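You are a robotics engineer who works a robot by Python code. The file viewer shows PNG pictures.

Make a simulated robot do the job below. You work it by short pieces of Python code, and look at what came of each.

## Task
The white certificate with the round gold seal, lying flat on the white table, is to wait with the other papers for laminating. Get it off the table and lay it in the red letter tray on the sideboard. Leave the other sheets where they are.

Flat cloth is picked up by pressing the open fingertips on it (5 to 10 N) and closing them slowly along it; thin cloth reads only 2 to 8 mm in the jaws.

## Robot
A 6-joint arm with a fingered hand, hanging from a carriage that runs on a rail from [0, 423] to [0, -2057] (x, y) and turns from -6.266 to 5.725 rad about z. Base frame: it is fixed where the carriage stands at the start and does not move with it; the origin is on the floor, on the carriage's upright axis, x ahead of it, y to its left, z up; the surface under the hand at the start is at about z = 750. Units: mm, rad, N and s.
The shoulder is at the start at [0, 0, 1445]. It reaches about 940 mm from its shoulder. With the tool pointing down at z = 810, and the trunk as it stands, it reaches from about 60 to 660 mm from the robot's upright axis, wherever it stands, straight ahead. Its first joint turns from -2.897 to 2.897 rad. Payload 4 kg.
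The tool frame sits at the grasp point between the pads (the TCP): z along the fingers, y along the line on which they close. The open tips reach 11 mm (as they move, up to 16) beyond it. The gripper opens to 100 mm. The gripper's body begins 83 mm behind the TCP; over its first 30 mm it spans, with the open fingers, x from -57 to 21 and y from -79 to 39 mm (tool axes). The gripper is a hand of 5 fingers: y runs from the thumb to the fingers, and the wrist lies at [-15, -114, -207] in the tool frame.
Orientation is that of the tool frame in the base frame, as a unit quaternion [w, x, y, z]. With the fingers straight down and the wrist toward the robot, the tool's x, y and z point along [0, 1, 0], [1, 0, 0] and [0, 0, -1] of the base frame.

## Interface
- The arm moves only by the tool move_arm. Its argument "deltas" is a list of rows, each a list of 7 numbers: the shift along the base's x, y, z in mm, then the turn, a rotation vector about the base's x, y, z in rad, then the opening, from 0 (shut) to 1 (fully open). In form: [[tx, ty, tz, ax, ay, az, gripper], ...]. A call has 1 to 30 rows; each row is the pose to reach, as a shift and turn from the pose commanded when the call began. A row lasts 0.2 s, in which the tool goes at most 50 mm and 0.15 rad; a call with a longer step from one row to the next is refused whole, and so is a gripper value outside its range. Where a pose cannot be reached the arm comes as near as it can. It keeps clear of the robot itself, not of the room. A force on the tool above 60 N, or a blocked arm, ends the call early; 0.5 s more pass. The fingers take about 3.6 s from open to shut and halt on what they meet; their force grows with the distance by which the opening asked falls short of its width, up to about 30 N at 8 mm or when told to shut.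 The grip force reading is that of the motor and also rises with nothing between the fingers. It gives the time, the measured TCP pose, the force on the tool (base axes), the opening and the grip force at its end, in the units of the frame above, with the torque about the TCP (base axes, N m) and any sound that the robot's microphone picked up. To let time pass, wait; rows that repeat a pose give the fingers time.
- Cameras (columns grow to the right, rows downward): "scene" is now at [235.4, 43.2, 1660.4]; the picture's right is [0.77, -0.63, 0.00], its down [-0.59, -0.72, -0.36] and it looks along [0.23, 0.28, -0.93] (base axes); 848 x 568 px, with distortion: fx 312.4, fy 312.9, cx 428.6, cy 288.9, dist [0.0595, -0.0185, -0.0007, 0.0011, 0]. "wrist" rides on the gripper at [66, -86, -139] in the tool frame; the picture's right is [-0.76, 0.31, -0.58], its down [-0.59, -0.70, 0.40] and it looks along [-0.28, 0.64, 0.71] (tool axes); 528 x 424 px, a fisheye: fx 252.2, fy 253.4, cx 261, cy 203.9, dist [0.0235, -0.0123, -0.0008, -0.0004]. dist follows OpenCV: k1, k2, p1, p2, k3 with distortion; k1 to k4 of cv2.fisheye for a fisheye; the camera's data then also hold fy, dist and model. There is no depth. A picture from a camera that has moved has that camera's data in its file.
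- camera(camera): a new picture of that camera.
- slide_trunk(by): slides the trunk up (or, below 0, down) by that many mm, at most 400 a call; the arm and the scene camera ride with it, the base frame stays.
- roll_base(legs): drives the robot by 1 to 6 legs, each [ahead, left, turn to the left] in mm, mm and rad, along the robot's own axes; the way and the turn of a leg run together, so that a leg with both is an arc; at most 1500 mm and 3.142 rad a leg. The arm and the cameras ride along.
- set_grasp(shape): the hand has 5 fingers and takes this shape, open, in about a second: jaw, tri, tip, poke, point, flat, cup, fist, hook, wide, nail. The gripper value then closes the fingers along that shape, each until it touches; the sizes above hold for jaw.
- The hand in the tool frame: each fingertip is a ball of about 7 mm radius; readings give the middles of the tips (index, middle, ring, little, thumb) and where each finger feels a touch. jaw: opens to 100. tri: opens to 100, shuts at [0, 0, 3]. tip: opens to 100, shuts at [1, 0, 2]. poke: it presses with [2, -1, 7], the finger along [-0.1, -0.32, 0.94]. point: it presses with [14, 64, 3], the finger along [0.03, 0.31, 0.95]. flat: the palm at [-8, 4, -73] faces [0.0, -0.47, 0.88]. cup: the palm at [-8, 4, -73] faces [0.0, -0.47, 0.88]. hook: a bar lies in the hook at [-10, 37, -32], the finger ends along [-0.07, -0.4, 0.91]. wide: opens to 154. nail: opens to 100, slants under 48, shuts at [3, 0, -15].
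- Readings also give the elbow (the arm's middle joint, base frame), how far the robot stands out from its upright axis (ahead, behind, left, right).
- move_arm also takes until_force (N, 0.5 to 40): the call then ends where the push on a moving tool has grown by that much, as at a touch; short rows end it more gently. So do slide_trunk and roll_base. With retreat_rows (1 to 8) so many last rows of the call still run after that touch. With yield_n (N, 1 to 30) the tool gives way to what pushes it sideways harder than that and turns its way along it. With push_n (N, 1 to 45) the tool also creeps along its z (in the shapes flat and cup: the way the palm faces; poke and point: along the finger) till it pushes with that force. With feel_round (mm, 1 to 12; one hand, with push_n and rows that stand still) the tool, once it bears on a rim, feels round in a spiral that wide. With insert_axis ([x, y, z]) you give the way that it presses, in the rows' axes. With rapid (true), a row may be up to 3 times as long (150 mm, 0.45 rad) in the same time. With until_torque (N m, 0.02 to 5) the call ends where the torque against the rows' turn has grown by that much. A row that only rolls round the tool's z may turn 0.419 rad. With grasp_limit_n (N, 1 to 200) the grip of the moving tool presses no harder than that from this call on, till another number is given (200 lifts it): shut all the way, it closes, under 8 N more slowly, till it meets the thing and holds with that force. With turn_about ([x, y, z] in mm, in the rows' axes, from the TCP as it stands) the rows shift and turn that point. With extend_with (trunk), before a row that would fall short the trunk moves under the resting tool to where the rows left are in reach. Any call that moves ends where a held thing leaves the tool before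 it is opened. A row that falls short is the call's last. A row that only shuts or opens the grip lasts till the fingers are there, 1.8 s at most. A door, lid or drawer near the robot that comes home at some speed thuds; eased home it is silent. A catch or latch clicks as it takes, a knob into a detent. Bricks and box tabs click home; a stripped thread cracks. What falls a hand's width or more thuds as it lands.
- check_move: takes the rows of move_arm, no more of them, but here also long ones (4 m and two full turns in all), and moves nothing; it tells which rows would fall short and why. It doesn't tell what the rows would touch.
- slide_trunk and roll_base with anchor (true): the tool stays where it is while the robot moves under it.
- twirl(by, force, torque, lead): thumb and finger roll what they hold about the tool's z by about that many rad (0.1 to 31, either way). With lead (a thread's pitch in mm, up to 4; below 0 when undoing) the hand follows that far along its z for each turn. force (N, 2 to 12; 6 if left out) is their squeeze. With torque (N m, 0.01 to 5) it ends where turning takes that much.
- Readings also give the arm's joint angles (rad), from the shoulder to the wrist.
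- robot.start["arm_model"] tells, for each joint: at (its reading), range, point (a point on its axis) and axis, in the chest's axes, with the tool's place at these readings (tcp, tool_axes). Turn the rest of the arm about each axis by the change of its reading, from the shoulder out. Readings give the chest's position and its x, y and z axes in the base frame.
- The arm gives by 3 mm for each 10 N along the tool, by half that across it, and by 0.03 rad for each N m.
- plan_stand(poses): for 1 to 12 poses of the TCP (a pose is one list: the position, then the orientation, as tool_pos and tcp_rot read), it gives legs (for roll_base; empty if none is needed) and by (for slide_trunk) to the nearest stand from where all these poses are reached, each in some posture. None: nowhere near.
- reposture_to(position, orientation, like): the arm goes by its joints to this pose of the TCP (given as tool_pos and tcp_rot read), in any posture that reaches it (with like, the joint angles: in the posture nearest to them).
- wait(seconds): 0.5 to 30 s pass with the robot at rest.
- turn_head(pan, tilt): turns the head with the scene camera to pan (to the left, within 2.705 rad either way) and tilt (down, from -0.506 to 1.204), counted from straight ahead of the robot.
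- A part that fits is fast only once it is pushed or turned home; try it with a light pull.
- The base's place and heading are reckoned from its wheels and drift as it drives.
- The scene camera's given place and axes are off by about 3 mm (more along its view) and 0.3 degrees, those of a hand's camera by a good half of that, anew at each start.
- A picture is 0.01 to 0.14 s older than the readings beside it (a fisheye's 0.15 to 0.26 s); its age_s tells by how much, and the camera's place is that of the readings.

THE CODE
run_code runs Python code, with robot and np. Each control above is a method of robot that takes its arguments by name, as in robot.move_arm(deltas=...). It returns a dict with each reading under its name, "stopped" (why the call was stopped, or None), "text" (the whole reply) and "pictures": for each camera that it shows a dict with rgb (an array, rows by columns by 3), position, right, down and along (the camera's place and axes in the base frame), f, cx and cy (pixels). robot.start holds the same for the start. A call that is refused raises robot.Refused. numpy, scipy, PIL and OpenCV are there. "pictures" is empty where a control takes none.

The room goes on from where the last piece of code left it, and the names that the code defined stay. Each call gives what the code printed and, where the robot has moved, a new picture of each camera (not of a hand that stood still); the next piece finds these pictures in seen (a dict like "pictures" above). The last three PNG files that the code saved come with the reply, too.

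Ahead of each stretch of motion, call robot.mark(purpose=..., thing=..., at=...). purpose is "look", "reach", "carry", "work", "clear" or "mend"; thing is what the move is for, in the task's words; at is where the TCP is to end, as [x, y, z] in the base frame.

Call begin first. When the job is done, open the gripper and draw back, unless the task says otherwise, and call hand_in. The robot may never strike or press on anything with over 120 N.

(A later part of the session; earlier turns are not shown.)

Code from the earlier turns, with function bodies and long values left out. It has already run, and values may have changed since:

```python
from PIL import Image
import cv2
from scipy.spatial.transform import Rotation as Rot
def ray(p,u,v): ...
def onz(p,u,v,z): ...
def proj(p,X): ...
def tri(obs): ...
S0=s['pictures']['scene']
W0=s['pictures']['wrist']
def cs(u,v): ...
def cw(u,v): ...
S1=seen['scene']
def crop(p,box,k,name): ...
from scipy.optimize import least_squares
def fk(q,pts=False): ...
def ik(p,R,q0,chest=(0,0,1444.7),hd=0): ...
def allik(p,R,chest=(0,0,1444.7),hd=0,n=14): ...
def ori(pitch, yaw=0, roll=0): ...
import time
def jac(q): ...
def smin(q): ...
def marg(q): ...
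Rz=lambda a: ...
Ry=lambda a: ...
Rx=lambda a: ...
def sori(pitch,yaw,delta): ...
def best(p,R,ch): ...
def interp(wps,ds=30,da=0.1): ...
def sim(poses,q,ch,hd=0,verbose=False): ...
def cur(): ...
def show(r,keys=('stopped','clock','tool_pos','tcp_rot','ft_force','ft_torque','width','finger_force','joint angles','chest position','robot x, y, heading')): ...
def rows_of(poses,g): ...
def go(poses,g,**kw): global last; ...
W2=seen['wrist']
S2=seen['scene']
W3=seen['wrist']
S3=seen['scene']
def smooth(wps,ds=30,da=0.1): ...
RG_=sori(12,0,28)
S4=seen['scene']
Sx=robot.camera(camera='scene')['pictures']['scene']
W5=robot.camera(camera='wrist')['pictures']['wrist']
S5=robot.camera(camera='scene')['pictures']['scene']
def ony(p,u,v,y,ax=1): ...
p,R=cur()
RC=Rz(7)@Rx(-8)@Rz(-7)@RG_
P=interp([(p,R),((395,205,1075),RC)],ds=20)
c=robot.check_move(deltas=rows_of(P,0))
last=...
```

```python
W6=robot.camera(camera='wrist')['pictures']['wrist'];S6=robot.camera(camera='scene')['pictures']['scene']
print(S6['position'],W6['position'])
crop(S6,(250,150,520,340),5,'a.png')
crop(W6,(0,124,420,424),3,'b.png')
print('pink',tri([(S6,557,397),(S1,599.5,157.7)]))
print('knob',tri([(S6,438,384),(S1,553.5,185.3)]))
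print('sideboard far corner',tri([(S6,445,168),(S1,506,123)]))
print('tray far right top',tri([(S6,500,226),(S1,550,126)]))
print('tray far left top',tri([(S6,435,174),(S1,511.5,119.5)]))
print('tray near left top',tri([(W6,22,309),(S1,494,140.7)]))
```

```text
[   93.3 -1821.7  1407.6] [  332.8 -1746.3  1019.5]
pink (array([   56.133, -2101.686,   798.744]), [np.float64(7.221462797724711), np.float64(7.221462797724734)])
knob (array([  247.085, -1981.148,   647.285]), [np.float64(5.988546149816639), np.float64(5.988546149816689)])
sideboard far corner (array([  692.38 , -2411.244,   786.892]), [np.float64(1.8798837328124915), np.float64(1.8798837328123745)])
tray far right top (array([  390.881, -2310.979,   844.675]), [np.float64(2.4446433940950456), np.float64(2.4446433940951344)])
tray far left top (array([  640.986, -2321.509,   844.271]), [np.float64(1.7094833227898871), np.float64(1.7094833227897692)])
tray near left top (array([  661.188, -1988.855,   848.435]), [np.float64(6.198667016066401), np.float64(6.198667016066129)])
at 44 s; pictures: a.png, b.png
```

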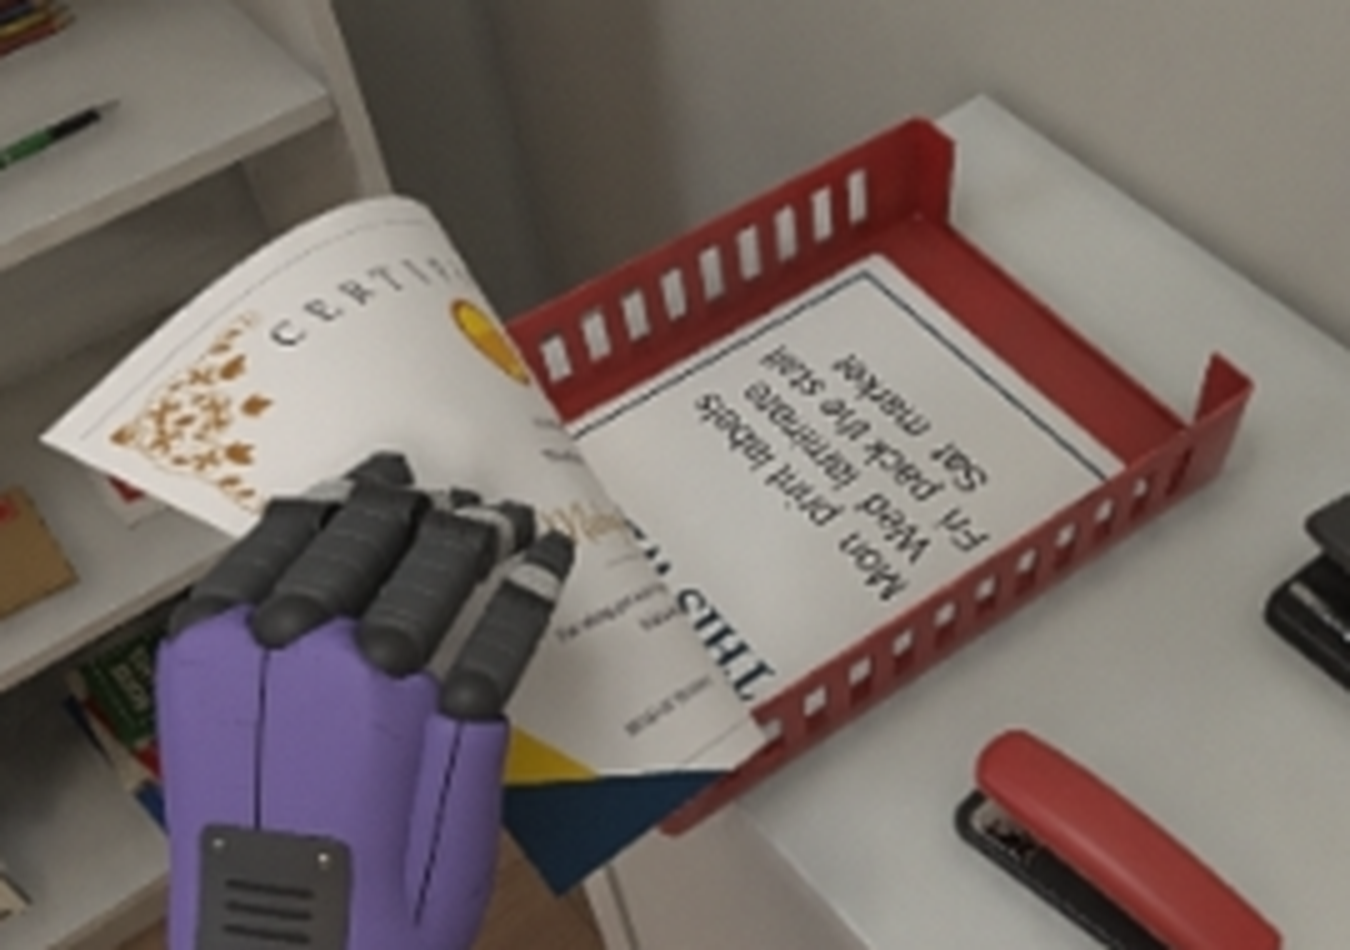

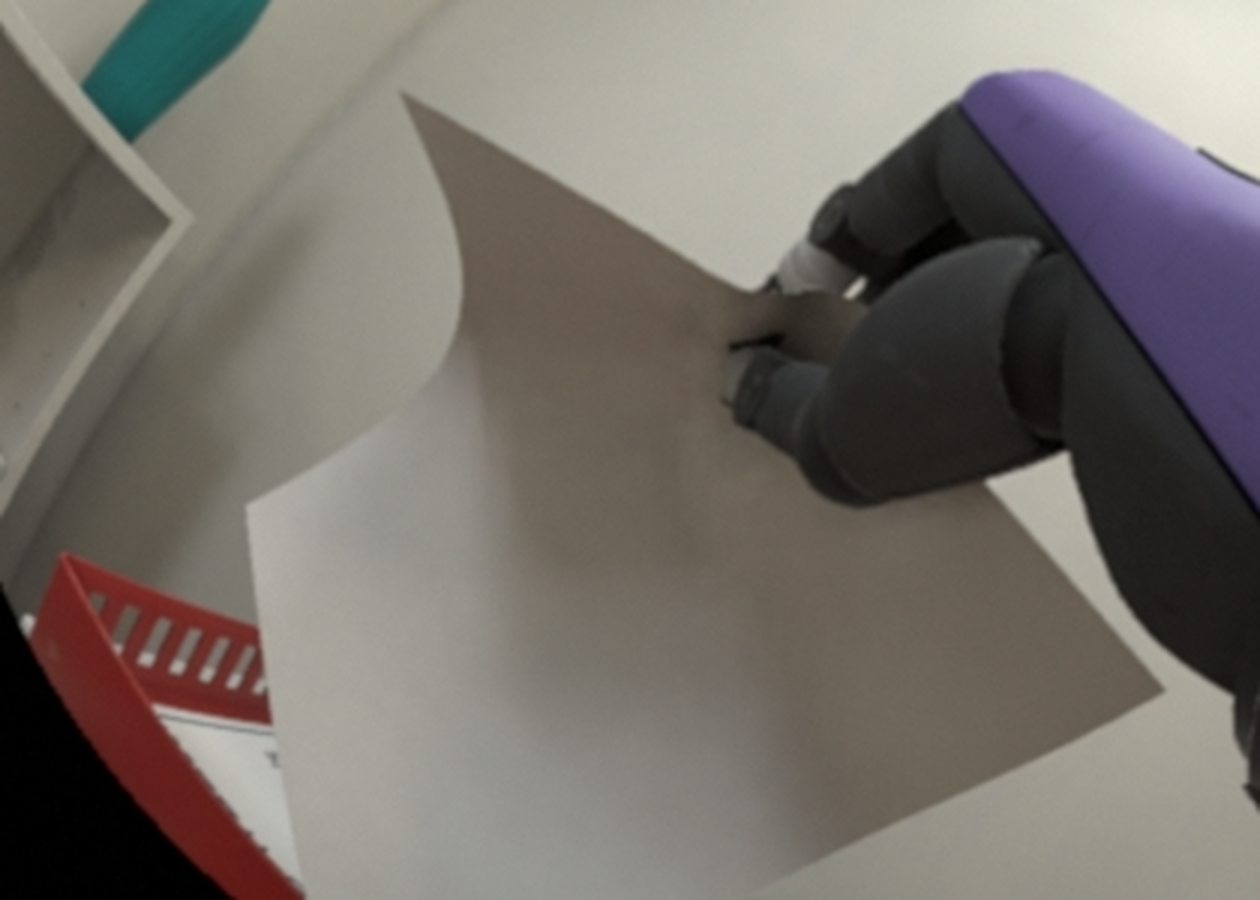

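```python
c6=lambda u,v:(250+(u+.5)/5-.5,150+(v+.5)/5-.5)
w6=lambda u,v:((u+.5)/3-.5,124+(v+.5)/3-.5)
NL,e1=tri([(S6,*c6(40,437)),(W6,*w6(401,91))]);NR,e2=tri([(S6,*c6(557,896)),(W6,*w6(1165,689))])
print(NL,e1,NR,e2,np.linalg.norm(NL-NR))
p,R=cur()
for z in (838,845,852):
    print(z,'FL',onz(S6,*c6(918,117),z),'FR',onz(S6,*c6(1254,384),z),'NR',onz(S6,*c6(660,826),z),'L',onz(S6,*c6(508,321),z),'NL w',onz(W6,*w6(64,551),z),'back w',onz(W6,*w6(300,893),z),'left w',onz(W6,*w6(258,626),z))
for z in (780,787,794):
    print(z,'floor FL',onz(S6,*c6(916,218),z),'paper',onz(S6,*c6(876,254),z),'edge',onz(S6,*c6(735,800),z),onz(S6,625,567,z))
d=ray(W6,*w6(246,505))
for t in (250,280,310,340,370,400): 
    X=W6['position']+d*t;print(t,X,np.linalg.norm(X-NL),np.linalg.norm(X-p),np.linalg.norm(X-NR))
print(p,R)
```

```text
[  468.174 -1841.272  1077.774] [np.float64(3.7029898362524234), np.float64(3.702989836252512)] [  284.749 -1871.387  1038.511] [np.float64(1.6260469993144715), np.float64(1.6260469993144528)] 189.9818002209501
838 FL [  651.255 -2324.662   838.   ] FR [  390.116 -2314.951   838.   ] NR [  384.439 -1947.222   838.   ] L [  668.274 -2061.699   838.   ] NL w [  698.87  -2014.633   838.   ] back w [  462.157 -1999.699   838.   ] left w [  691.602 -2187.426   838.   ]
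845 FL [  644.398 -2318.481   845.   ] FR [  386.468 -2308.889   845.   ] NR [  380.861 -1945.679   845.   ] L [  661.208 -2058.75    845.   ] NL w [  684.751 -2004.284   845.   ] back w [  457.168 -1989.926   845.   ] left w [  677.764 -2170.413   845.   ]
852 FL [  637.541 -2312.3     852.   ] FR [  382.821 -2302.828   852.   ] NR [  377.284 -1944.137   852.   ] L [  654.142 -2055.801   852.   ] NL w [  670.633 -1993.935   852.   ] back w [  452.179 -1980.153   852.   ] left w [  663.926 -2153.4     852.   ]
780 floor FL [  640.651 -2314.745   780.   ] paper [  633.103 -2277.18    780.   ] edge [  402.37  -1993.786   780.   ] [ -161.972 -1983.822   780.   ]
787 floor FL [  634.546 -2309.246   787.   ] paper [  627.083 -2272.1     787.   ] edge [  398.923 -1991.867   787.   ] [ -159.125 -1982.014   787.   ]
794 floor FL [  628.441 -2303.747   794.   ] paper [  621.062 -2267.02    794.   ] edge [  395.475 -1989.947   794.   ] [ -156.277 -1980.206   794.   ]
250 [  504.109 -1921.896   971.343] 138.27166894080216 161.36178961954965 234.90773587234168
280 [  524.666 -1942.968   965.564] 161.63027875491485 184.1920823681915 260.7784521568299
310 [  545.224 -1964.039   959.785] 186.89472862846648 208.84400701250073 287.4528793488668
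340 [  565.781 -1985.111   954.006] 213.38915663131723 234.74436164249892 314.7267300096965
370 [  586.338 -2006.182   948.228] 240.70775796916385 261.52248733302304 342.45681672181473
400 [  606.895 -2027.254   942.449] 268.5991759578913 288.9344344981367 370.54072388319315
[  380.2 -1904.9  1073.3] [[ 0.776  0.173  0.607]
 [ 0.63  -0.158 -0.76 ]
 [-0.036  0.972 -0.231]]
at 44 s; pictures: none, as the robot has not moved
```

```python
from scipy.sparse import lil_matrix
NU,NV=10,7;LU,LV=279.,216.
UU,VV=np.meshgrid(np.linspace(0,LU,NU),np.linspace(LV/2,-LV/2,NV),indexing='ij')  # j=0 left
def at(X,u,v):
    a=np.clip(u/LU*(NU-1),0,NU-1-1e-9);b=np.clip((LV/2-v)/LV*(NV-1),0,NV-1-1e-9);i,j=int(a),int(b);a-=i;b-=j
    return X[i,j]*(1-a)*(1-b)+X[i+1,j]*a*(1-b)+X[i,j+1]*(1-a)*b+X[i+1,j+1]*a*b
def rayseg(o,d,Pl):
    Q=Pl-o;Q=Q-np.outer(Q@d,d);A=Q[:-1];B=Q[1:]-A
    t=np.clip(-(A*B).sum(1)/((B*B).sum(1)+1e-9),0,1);C=A+B*t[:,None]
    return C[np.argmin((C*C).sum(1))]
def fit(p,yaw,pts,edges,X0=None,wb=0.12):
    if X0 is None:
        ang=np.radians(np.clip((UU[:,0]-20)*0.55,0,75));du=LU/(NU-1)
        x=np.r_[0,np.cumsum(np.cos(ang[1:])*du)]-33;z=-np.r_[0,np.cumsum(np.sin(ang[1:])*du)]
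        X0=np.stack([x[:,None]+0*VV,VV,z[:,None]+0*VV],2)@Rz(yaw).T+p
    pr=[(c['position'],ray(c,*px),uv) for c,px,uv in pts];er=[(c['position'],ray(c,*px),e) for c,px,e in edges]
    du,dv=LU/(NU-1),LV/(NV-1);dd=np.hypot(du,dv);n=lambda A:np.linalg.norm(A,axis=-1).ravel()
    def f(x):
        X=x.reshape(NU,NV,3)
        r=[2*(n(X[1:]-X[:-1])-du),2*(n(X[:,1:]-X[:,:-1])-dv),1.5*(n(X[1:,1:]-X[:-1,:-1])-dd),1.5*(n(X[1:,:-1]-X[:-1,1:])-dd),
           wb*(X[2:]-2*X[1:-1]+X[:-2]).ravel(),wb*(X[:,2:]-2*X[:,1:-1]+X[:,:-2]).ravel(),0.7*(at(X,33,0)-p)]
        for o,d,uv in pr:
            q=at(X,*uv)-o;r.append(q-d*(q@d))
        E={'L':X[:,0],'R':X[:,-1],'N':X[0],'F':X[-1]}
        for o,d,e in er: r.append(0.6*rayseg(o,d,E[e]))
        return np.concatenate(r)
    o=least_squares(f,X0.ravel(),max_nfev=40)
    return o.x.reshape(NU,NV,3),o.cost
print('seal',onz(S4,427.5,265,750.5),'corner',onz(S4,373,274,748),onz(S4,422,341,748),'blue tip',onz(S4,443,322,750.5))
pin=p+R@np.array([3,7,2.])
pts=[(S6,c6(40,437),(0,108)),(W6,w6(401,91),(0,108)),(S6,c6(557,896),(0,-108)),(W6,w6(1165,689),(0,-108)),(W6,w6(246,505),(279,108)),(S6,c6(490,342),(139.5,44)),(S6,c6(735,768),(70,-108))]
edges=[(W6,w6(*a),'L') for a in [(440,190),(462,290),(440,365),(350,445)]]+[(W6,w6(*a),'F') for a in [(262,660),(283,790),(304,895)]]+[(W6,w6(*a),'R') for a in [(1030,760),(880,830),(755,893)]]+[(S6,c6(*a),'L') for a in [(190,300),(300,222),(390,193)]]+[(S6,c6(*a),'R') for a in [(765,742)]]+[(W6,w6(*a),'N') for a in [(600,205),(990,483)]]
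t=time.time();X6,cst=fit(pin,-75,pts,edges);print(cst,time.time()-t)
for nm,x in [('NL',X6[0,0]),('NR',X6[0,-1]),('FL',X6[-1,0]),('FM',X6[-1,3]),('FR',X6[-1,-1])]: print(nm,x,x-p)
print(X6[:,0]-p);print(X6[:,3]-p);print(X6[:,-1]-p)
print('right rim',onz(S6,*c6(760,706),846),onz(S6,*c6(1000,548),846))
```

```text
seal [436.358 234.917 750.5  ] corner [307.988 296.946 748.   ] [310.222  81.348 748.   ] blue tip [377.99   88.979 750.5  ]
83.60346118297716 3.214106321334839
NL [  470.943 -1841.405  1077.13 ] [90.743 63.495  3.83 ]
NR [  284.719 -1873.23   1037.615] [-95.481  31.67  -35.685]
FL [  583.382 -2003.222   949.301] [ 203.182  -98.322 -123.999]
FM [  493.054 -1982.019   893.829] [ 112.854  -77.119 -179.471]
FR [  403.483 -1952.91    840.658] [  23.283  -48.01  -232.642]
[[  90.743   63.495    3.83 ]
 [ 102.429   34.567    5.683]
 [ 112.695    5.192    7.6  ]
 [ 122.44   -24.307    6.414]
 [ 131.902  -52.984   -1.38 ]
 [ 142.307  -76.255  -19.605]
 [ 155.864  -89.369  -44.501]
 [ 170.868  -96.48   -70.911]
 [ 186.928  -98.354  -97.516]
 [ 203.182  -98.322 -123.999]]
[[  -7.31    29.051   21.008]
 [   0.979    1.266    9.154]
 [  10.611  -24.094   -5.711]
 [  21.894  -45.659  -24.714]
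 [  35.218  -60.585  -48.262]
 [  49.877  -68.943  -74.148]
 [  64.724  -75.993 -100.379]
 [  80.198  -79.808 -126.945]
 [  96.374  -79.478 -153.354]
 [ 112.854  -77.119 -179.471]]
[[ -95.481   31.67   -35.685]
 [ -90.424    2.553  -46.702]
 [ -84.114  -25.894  -58.451]
 [ -73.101  -48.374  -77.039]
 [ -58.554  -59.395 -102.202]
 [ -42.994  -62.81  -128.882]
 [ -26.907  -61.918 -155.469]
 [ -10.398  -58.63  -181.605]
 [   6.391  -53.754 -207.273]
 [  23.283  -48.01  -232.642]]
right rim [  398.829 -2011.664   846.   ] [  393.713 -2146.585   846.   ]
at 44 s; pictures: none, as the robot has not moved
```

```python
def tor(pitch,roll,yaw=-93,dl=22): return Rz(yaw)@Ry(pitch)@Rx(roll)@ori(0,dl)
p,R=cur();q=np.array(last['joint angles'])
for yc in (-1580,-1700):
  for ro in (-15,-28):
    dy=np.array([0,yc+1580,0])
    w=[(p+dy,R),(p+dy+[15,0,55],R),((525,-2160,1115),tor(42,ro)),((520,-2250,1020),tor(42,ro)),((525,-2150,950),tor(48,ro)),((529,-2080,840),tor(55,ro)),((531,-2010,890),tor(55,ro))]
    for i in range(1,len(w)):
        qq,a=sim(interp(w[:i+1]),q,(1,yc,1180.6),-1.368);print(yc,ro,i,qq,[float(v) for v in a.values()])
```

```text
-1580 -15 1 [-0.889  0.112  0.     2.458  0.417 -0.518 -0.42 ] [0.0, 0.09, 0.6, 0.11, -0.22]
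-1580 -15 2 [-0.727  0.915  0.     1.444  0.754 -0.772 -0.438] [0.0, 0.15, 3.4, 0.11, -0.22]
-1580 -15 3 [-0.569  0.903  0.     1.097  0.415 -0.521 -0.097] [0.0, 0.15, 4.9, 0.11, -0.22]
-1580 -15 4 [-0.715  0.685  0.     1.372  0.616 -0.631 -0.159] [0.0, 0.15, 5.9, 0.11, -0.22]
-1580 -15 5 [-0.816  0.521  0.     1.38   0.68  -0.591 -0.038] [0.0, 0.15, 6.4, 0.11, -0.22]
-1580 -15 6 [-0.972  0.506  0.     1.604  0.969 -0.685 -0.283] [0.0, 0.15, 7.4, 0.11, -0.22]
-1580 -28 1 [-0.889  0.112  0.     2.458  0.417 -0.518 -0.42 ] [0.0, 0.09, 0.6, 0.11, -0.22]
-1580 -28 2 [-0.663  0.932  0.     1.468  0.583 -0.966 -0.502] [0.0, 0.15, 3.4, 0.11, -0.2]
-1580 -28 3 [-0.505  0.922  0.     1.123  0.209 -0.672 -0.172] [0.0, 0.15, 5.0, 0.11, -0.2]
-1580 -28 4 [-0.641  0.689  0.     1.416  0.4   -0.798 -0.222] [0.0, 0.15, 6.0, 0.11, -0.2]
-1580 -28 5 [-0.732  0.509  0.     1.443  0.451 -0.745 -0.115] [0.0, 0.15, 6.5, 0.11, -0.2]
-1580 -28 6 [-0.895  0.491  0.     1.67   0.787 -0.87  -0.379] [0.0, 0.15, 7.7, 0.11, -0.2]
-1700 -15 1 [-0.889  0.112  0.     2.458  0.417 -0.518 -0.42 ] [0.0, 0.09, 0.6, 0.11, -0.22]
-1700 -15 2 [-0.961  0.837  0.     1.73   1.164 -0.741 -0.817] [0.0, 0.15, 3.6, 0.11, -0.22]
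-1700 -15 3 [-0.762  0.704  0.     1.521  0.718 -0.657 -0.343] [0.0, 0.15, 5.1, 0.11, -0.22]
-1700 -15 4 [-0.95   0.55   0.     1.664  0.964 -0.652 -0.408] [0.0, 0.15, 5.9, 0.11, -0.22]
-1700 -15 5 [-1.074  0.401  0.     1.608  1.016 -0.589 -0.211] [0.0, 0.15, 6.6, 0.11, -0.22]
-1700 -15 6 [-1.249  0.449  0.     1.76   1.314 -0.585 -0.473] [0.0, 0.15, 7.5, 0.11, -0.22]
-1700 -28 1 [-0.889  0.112  0.     2.458  0.417 -0.518 -0.42 ] [0.0, 0.09, 0.6, 0.11, -0.22]
-1700 -28 2 [-0.911  0.874  0.     1.75   1.165 -0.954 -1.029] [0.0, 0.16, 4.0, 0.11, -0.19]
-1700 -28 3 [-0.695  0.714  0.     1.563  0.545 -0.85  -0.426] [0.0, 0.16, 5.9, 0.11, -0.19]
-1700 -28 4 [-0.882  0.548  0.     1.722  0.825 -0.853 -0.53 ] [0.0, 0.16, 6.8, 0.11, -0.19]
-1700 -28 5 [-0.997  0.374  0.     1.692  0.84  -0.767 -0.331] [0.0, 0.16, 7.4, 0.11, -0.19]
-1700 -28 6 [-1.186  0.432  0.     1.842  1.227 -0.782 -0.658] [0.0, 0.16, 8.6, 0.11, -0.19]
at 44 s; pictures: none, as the robot has not moved
```

```python
p,R=cur()
Rt=tor(42,-24)
Rm=Rot.from_rotvec(0.15*Rot.from_matrix(Rt@R.T).as_rotvec()).as_matrix()@R
P=smooth([(p,R),(p+[25,-12,58],Rm),((522,-2160,1125),Rt)],ds=20,da=0.07)
c=robot.check_move(deltas=rows_of(P,0));print(len(P),c['text'])
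if 'every row is in reach' in c['text']:
    robot.mark(purpose='carry',thing='white certificate, into the red letter tray',at=[529,-2080,840])
    go(P,0);show(last)
```

```text
17 every row is in reach
fingertips at the last pose, as now bent (base frame): [[533.0, -2168.0, 1131.0], [514.0, -2170.0, 1124.0], [499.0, -2176.0, 1128.0], [482.0, -2178.0, 1139.0], [524.0, -2161.0, 1125.0]]
clock: 48.0
tool_pos: [522.0, -2160.1, 1125.4]
tcp_rot: [0.356, 0.9, 0.238, 0.079]
ft_force: [0.3, 0.3, 0.8]
ft_torque: [0.0, 0.04, 0.03]
width: 0.0
finger_force: 15.2
shape: jaw
fingertips: [[5.7, 13.6, 3.2], [-11.0, 3.1, 3.7], [-26.9, 3.4, 0.2], [-43.2, 5.6, -12.5], [1.7, 2.3, 0.5]]
joint angles: [-0.682, 0.946, 0.0, 1.466, 0.665, -0.925, -0.513]
elbow: [254.3, -1784.6, 993.1]
joints allow a turn about the tool's z of: [1.047, -1.571]
trunk travel left (down, up): [-133.0, 467.0]
robot x, y, heading: [0.5, -1581.0, -1.368]
stands out: [695.0, 100.0, 422.0, 100.0]
chest position: [1.3, -1580.0, 1180.6]
chest axes: [[0.202, -0.9794, -0.0001], [0.9794, 0.202, 0.0], [0.0, -0.0001, 1.0]]
head pan, tilt: [0.651, 1.002]
at 48 s; pictures: scene, wrist
```

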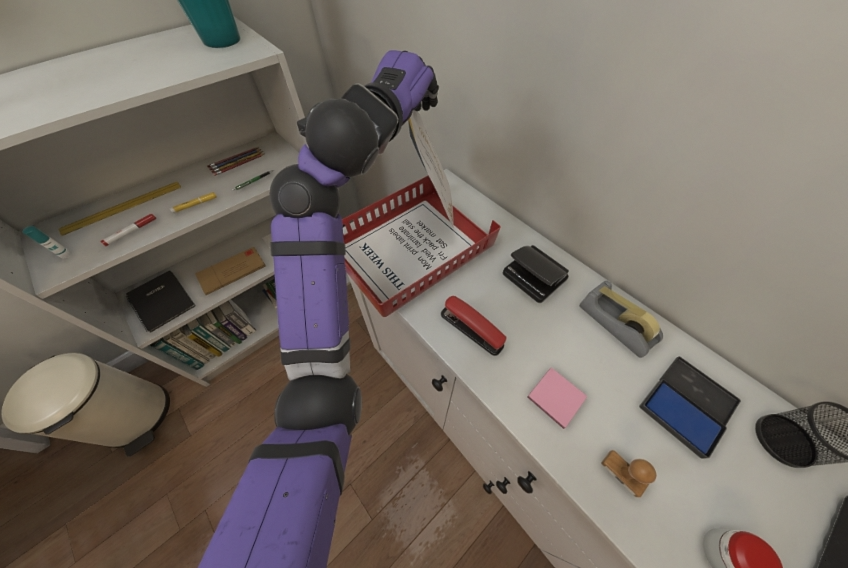

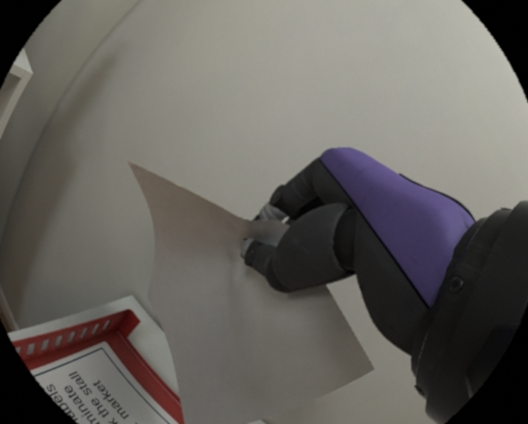

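```python
W7=robot.camera(camera='wrist')['pictures']['wrist'];S7=robot.camera(camera='scene')['pictures']['scene']
crop(S7,(330,90,520,330),5,'a.png')
crop(W7,(0,124,420,424),3,'b.png')
print(W7['position'])
```

```text
[  505.4 -1991.3  1169.8]
at 49 s; pictures: a.png, b.png
```

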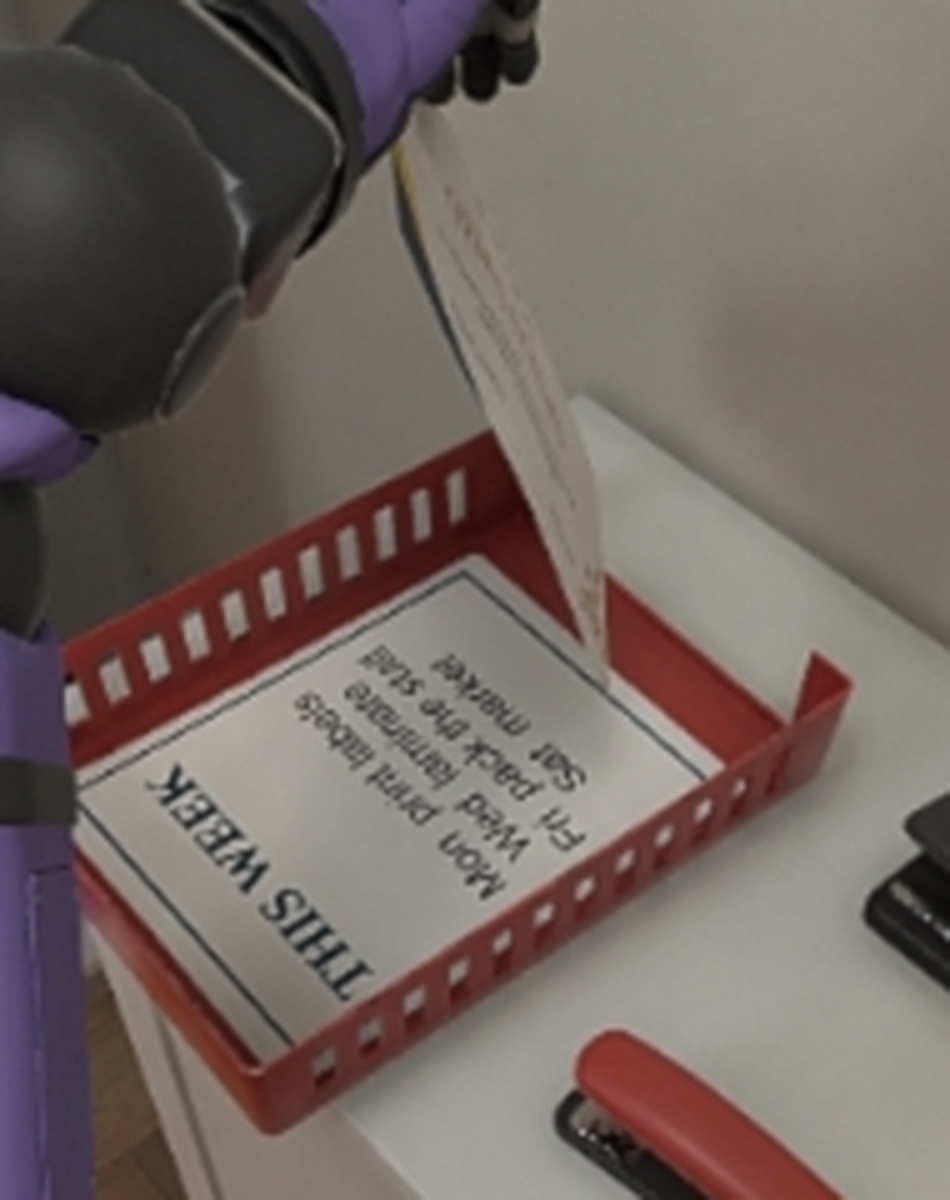

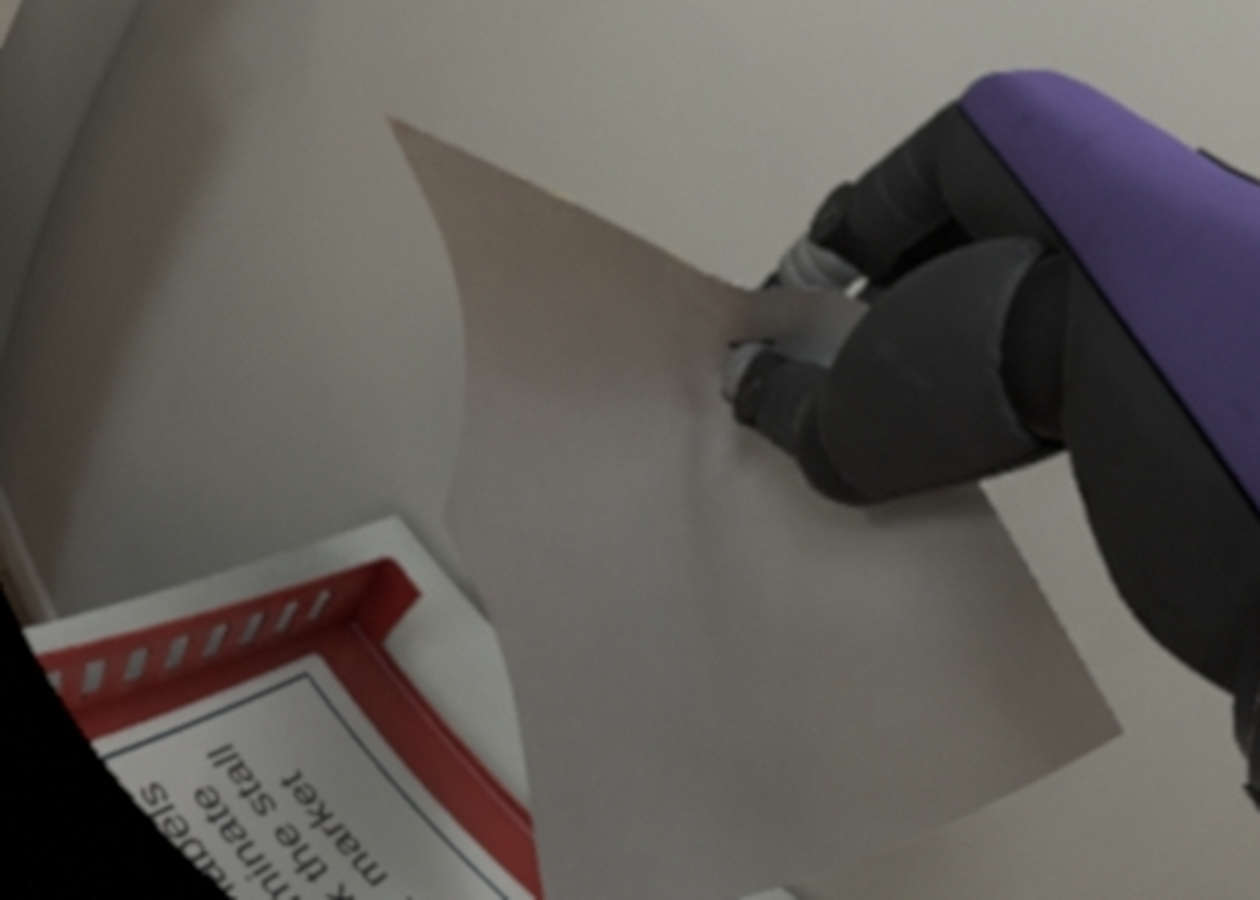

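```python
c7=lambda u,v:(330+(u+.5)/5-.5,90+(v+.5)/5-.5)
print('paper frame corner',tri([(S7,*c7(463,570)),(W7,*w6(306,672))]))
print('tray FL top',tri([(S6,*c6(918,117)),(W7,*w6(388,556))]))
print('sideboard corner',tri([(S7,*c7(581,395)),(W7,*w6(394,516))]))
for z in (838,846): print('NR top',onz(S7,*c7(256,1076),z),'back',onz(S7,*c7(76,852),z),'left w',onz(W7,*w6(35,657),z),onz(W7,*w6(388,556),z))
print('NR bot',onz(S7,*c7(272,1137),782))
p,R=cur();pin=p+R@np.array([3,7,2.])
print('NR',tri([(S7,*c7(400,235)),(W7,*w6(1124,733))]))
pts=[(W7,w6(386,116),(0,108)),(S7,c7(400,235),(0,-108)),(W7,w6(1124,733),(0,-108)),(W7,w6(443,515),(279,108)),(S7,c7(608,692),(279,-108))]
edges=[(W7,w6(*a),'L') for a in [(440,230),(465,340),(460,440)]]+[(W7,w6(*a),'F') for a in [(490,615),(520,730),(545,895)]]+[(W7,w6(*a),'R') for a in [(1000,795),(900,843),(795,890)]]+[(S7,c7(*a),'R') for a in [(475,390),(535,520)]]+[(W7,w6(*a),'N') for a in [(600,215),(980,483)]]
X7,cst=fit(pin,-90,pts,edges);print(cst)
for nm,x in [('NL',X7[0,0]),('NR',X7[0,-1]),('FL',X7[-1,0]),('FM',X7[-1,3]),('FR',X7[-1,-1])]: print(nm,x,x-p)
print(X7[:,0]-p);print(X7[:,3]-p);print(X7[:,-1]-p)
def overlay(c,X,box,k,name):
    im=np.array(Image.fromarray(c['rgb']).crop(box).resize(((box[2]-box[0])*k,(box[3]-box[1])*k),Image.LANCZOS))
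    U=((proj(c,X.reshape(-1,3))-np.array(box[:2])+.5)*k).reshape(NU,NV,2).astype(np.int32)
    for L,col in ((U[0],(0,255,0)),(U[-1],(0,0,255)),(U[:,0],(255,255,0)),(U[:,-1],(0,255,255))): cv2.polylines(im,[np.ascontiguousarray(L)],False,col,1)
    Image.fromarray(im).save(name)
overlay(S7,X7,(330,50,520,290),4,'a.png');overlay(W7,X7,(0,124,420,424),2,'b.png')
```

```text
paper frame corner (array([  604.207, -2246.907,   810.029]), [np.float64(4.009818799065021), np.float64(4.009818799065401)])
tray FL top (array([  625.121, -2302.692,   867.769]), [np.float64(3.320036532549934), np.float64(3.3200365325494507)])
sideboard corner (array([  676.75 , -2400.36 ,   804.722]), [np.float64(3.2624818179478257), np.float64(3.2624818179485016)])
NR top [  404.34  -1960.183   838.   ] back [  553.688 -1968.393   838.   ] left w [  649.015 -2100.889   838.   ] [  638.675 -2338.568   838.   ]
NR top [  399.97  -1958.241   846.   ] back [  547.22  -1966.335   846.   ] left w [  645.553 -2098.246   846.   ] [  635.461 -2330.195   846.   ]
NR bot [  404.771 -1960.488   782.   ]
NR (array([  441.944, -2089.202,  1139.809]), [np.float64(2.667408061760583), np.float64(2.667408061760316)])
44.572789563618954
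NL [  627.375 -2123.35   1118.099] [105.375  36.75   -7.301]
NR [  442.386 -2090.696  1138.601] [-79.614  69.404  13.201]
FL [  614.069 -2306.024   919.682] [  92.069 -145.924 -205.718]
FM [  515.502 -2263.902   905.117] [  -6.498 -103.802 -220.283]
FR [  439.544 -2193.156   878.193] [ -82.456  -33.056 -247.207]
[[ 105.375   36.75    -7.301]
 [ 107.177    8.583  -19.66 ]
 [ 106.604  -17.269  -36.463]
 [ 105.833  -43.491  -52.809]
 [ 103.513  -64.598  -75.235]
 [ 100.91   -83.773  -99.371]
 [  98.229 -101.463 -124.645]
 [  95.795 -117.339 -151.117]
 [  93.423 -132.628 -177.895]
 [  92.069 -145.924 -205.718]]
[[   7.434   15.564   30.378]
 [   3.805   -3.219    5.66 ]
 [   1.477  -17.675  -21.668]
 [   0.189  -30.153  -49.948]
 [  -0.773  -42.118  -78.45 ]
 [  -1.719  -54.075 -106.966]
 [  -2.675  -66.078 -135.48 ]
 [  -3.68   -78.203 -163.963]
 [  -4.887  -90.695 -192.29 ]
 [  -6.498 -103.802 -220.283]]
[[ -79.614   69.404   13.201]
 [ -79.86    58.332  -16.05 ]
 [ -80.705   46.948  -45.086]
 [ -81.886   35.169  -73.929]
 [ -82.368   23.725 -102.91 ]
 [ -83.219   11.862 -131.691]
 [ -84.906   -0.886 -160.024]
 [ -85.956  -13.123 -188.576]
 [ -85.37   -23.917 -217.687]
 [ -82.456  -33.056 -247.207]]
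at 49 s; pictures: a.png, b.png
```

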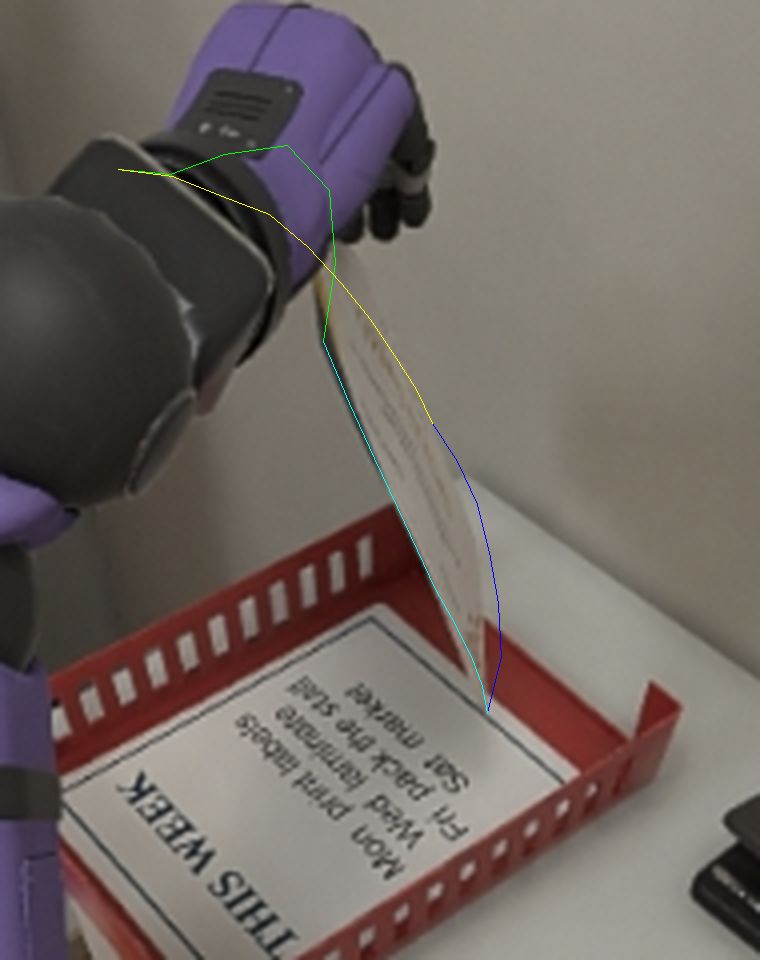

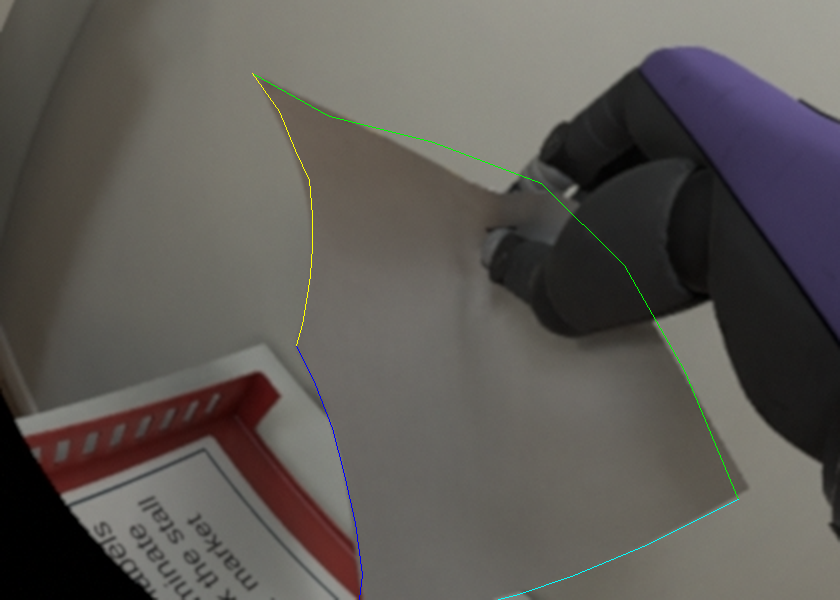

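```python
c3=lambda u,v:(350+(u+.5)/7-.5,200+(v+.5)/7-.5)
c1=lambda u,v:(470+(u+.5)/9-.5,100+(v+.5)/9-.5)
c1b=lambda u,v:(280+(u+.5)/5-.5,220+(v+.5)/5-.5)
c5=lambda u,v:(290+(u+.5)/4.5-.5,110+(v+.5)/4.5-.5)
CAM=dict(S0=S0,S1=S1,S2=S2,S3=S3,S5=S5,S6=S6,S7=S7,W0=W0,W2=W2,W3=W3,W6=W6,W7=W7)
OB={
'a':([('S0',cs(594,253)),('W0',cw(294,140)),('W2',(202,192))],'T'),
'b':([('S0',cs(364,485)),('W0',cw(55,345)),('W2',(48,274)),('S2',(419,277))],'T'),
'c':([('S0',cs(581,678)),('W0',cw(314,517)),('W2',(143,411))],'T'),
'a2':([('S3',c3(758,138)),('W3',(275,117))],'T'),
'tc':([('S0',cs(48,248)),('S2',(349,217)),('S3',(334,182)),('S5',c5(152,217))],'T'),
'tf':([('S0',(541,114)),('S2',(543,104.5)),('S3',(561.5,57)),('S5',(573,26)),('W2',(298,85))],'T'),
'tr':([('S1',c1b(987,364)),('W0',cw(1037,990))],'T'),
'pf':([('S7',c7(463,570)),('W7',w6(306,672))],'P'),
'FL':([('S6',c6(918,117)),('W7',w6(388,556)),('S1',c1(376,177))],'R'),
'FR':([('S6',c6(1254,384)),('S1',c1(727,236))],'R'),
'NR':([('S7',c7(256,1076)),('S1',c1(600,442))],'R'),
'NL':([('W6',w6(64,551)),('S1',c1(218,368))],'R'),
'sc':([('S7',c7(581,395)),('W7',w6(394,516)),('S1',c1(325,207))],'B'),
'NRb':([('S7',c7(272,1137)),('S1',c1(574,534))],'B'),
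}
names=list(OB);Xi=np.array([tri([(CAM[c],*px) for c,px in OB[n][0]])[0] for n in names])
def adj(nm,c,x):
    o=x[:6] if nm[0]=='S' else x[6:12]
    M=np.stack([c['right'],c['down'],c['along']],1);pos=c['position']+M@o[:3];M=M@Rot.from_rotvec(o[3:]).as_matrix()
    return dict(c,position=pos,right=M[:,0],down=M[:,1],along=M[:,2])
def fba(x):
    X=x[17:].reshape(-1,3);r=[x[:3]/np.array([3,3,5]),x[3:6]/0.005,x[6:9]/2,x[9:12]/0.003,[x[12]/10,x[13]/0.02]]
    for n,P_ in zip(names,X):
        k=OB[n][1]
        for c,px in OB[n][0]:
            Q=P_
            if k!='T' and c=='S1': 
                o=np.array([0,-1580,0]);Q=Rz(np.degrees(x[13]))@(P_-o)+o+[0,x[12],0]
            r.append((proj(adj(c,CAM[c],x),Q)[0]-px)/0.7)
        r.append([(P_[2]-{'T':750.5,'R':x[14],'B':x[15],'P':x[15]+4}[k])/1.5])
    g=lambda n:X[names.index(n)]
    r.append((g('FL')-g('FR')-g('NL')+g('NR'))/2);r.append([(g('FL')-g('FR'))@(g('FL')-g('NL'))/600,x[16]])
    return np.concatenate(r)
o=least_squares(fba,np.r_[np.zeros(14),846,785,0,Xi.ravel()],loss='soft_l1',x_scale='jac')
xb=o.x;print(o.cost,xb[:17])
for n,P_ in zip(names,xb[17:].reshape(-1,3)): print(n,P_)
print(np.sqrt(np.diag(np.linalg.inv(o.jac.T@o.jac)))[12:16])
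```

```text
13.578234541570657 [  1.011  -0.14    1.592   0.002   0.005   0.     -1.054   0.378  -2.567
  -0.003  -0.001   0.      1.719   0.003 861.003 798.46   -0.   ]
a [721.789 314.809 750.82 ]
b [447.634 278.538 750.277]
c [473.541  67.644 750.94 ]
a2 [590.455 296.305 750.112]
tc [376.689 603.73  750.42 ]
tf [1266.72   600.419  750.476]
tr [ 388.418 -888.769  750.663]
pf [  606.076 -2252.625   802.501]
FL [  628.225 -2310.591   860.57 ]
FR [  375.736 -2299.112   861.06 ]
NR [  391.013 -1959.664   860.964]
NL [  643.902 -1971.849   861.415]
sc [  679.296 -2407.719   798.215]
NRb [  394.9   -1961.894   798.663]
[7.884 0.007 2.862 3.818]
at 49 s; pictures: none, as the robot has not moved
```

```python
A=lambda c,n:adj(n,c,xb)
S7a,W7a=A(S7,'S'),A(W7,'W')
mp=lambda L:[(S7a if c is S7 else W7a,a,b) for c,a,b in L]
X7,cst=fit(pin,-90,mp(pts),mp(edges)+[(S7a,c7(604,560),'F')],X0=X7);print(cst)
for nm,x in [('NL',X7[0,0]),('NR',X7[0,-1]),('FL',X7[-1,0]),('FM',X7[-1,3]),('FR',X7[-1,-1])]: print(nm,x,x-p)
p,R=cur()
a=X7[-1,3]-p;a/=np.linalg.norm(a)
dR=Rot.from_rotvec(a*np.radians(-14)).as_matrix()
rel=(X7[-1,[0,3,6]]-p)@dR.T;print(rel)
tgt=np.array([505-(rel[0,0]+rel[2,0])/2,-2290-rel[0,1],806-rel[:,2].min()]);print(tgt,tgt+rel)
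assert np.linalg.norm(tgt-[501,-2172,1052])<30
P=interp([(p,R),(tgt,dR@R)],ds=13)
go(P,0);show(last)
W8=A(robot.camera(camera='wrist')['pictures']['wrist'],'W');S8=A(robot.camera(camera='scene')['pictures']['scene'],'S')
crop(S8,(330,90,520,330),5,'a.png');crop(W8,(0,124,420,424),3,'b.png')
```

```text
33.04992138351427
NL [  627.015 -2121.086  1116.784] [105.015  39.014  -8.616]
NR [  439.645 -2092.653  1137.842] [-82.355  67.447  12.442]
FL [  614.932 -2303.94    917.51 ] [  92.932 -143.84  -207.89 ]
FM [  516.618 -2263.071   903.662] [  -5.382 -102.971 -221.738]
FR [  436.302 -2196.005   878.674] [ -85.698  -35.905 -246.726]
[[ 100.386 -121.164 -218.601]
 [  -5.382 -102.971 -221.738]
 [-100.568  -55.334 -237.343]]
[  505.091 -2168.836  1043.343] [[  605.477 -2290.      824.741]
 [  499.709 -2271.807   821.605]
 [  404.523 -2224.17    806.   ]]
clock: 50.8
tool_pos: [504.9, -2170.3, 1043.0]
tcp_rot: [0.333, 0.871, 0.355, 0.071]
ft_force: [-0.6, 0.8, 0.0]
ft_torque: [-0.01, -0.02, 0.02]
width: 0.0
finger_force: 14.7
shape: jaw
fingertips: [[5.7, 13.6, 3.2], [-11.0, 3.1, 3.7], [-26.9, 3.4, 0.2], [-43.2, 5.6, -12.5], [1.7, 2.3, 0.5]]
joint angles: [-0.478, 0.78, 0.0, 1.518, -0.042, -0.967, -0.087]
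elbow: [182.0, -1803.6, 943.4]
joints allow a turn about the tool's z of: [1.571, -1.396]
trunk travel left (down, up): [-133.0, 467.0]
robot x, y, heading: [0.5, -1581.0, -1.368]
stands out: [707.0, 99.0, 399.0, 96.0]
chest position: [1.2, -1580.3, 1180.6]
chest axes: [[0.202, -0.9794, 0.0001], [0.9794, 0.202, -0.0001], [0.0, 0.0001, 1.0]]
head pan, tilt: [0.651, 1.0]
at 51 s; pictures: scene, wrist, a.png, b.png
```

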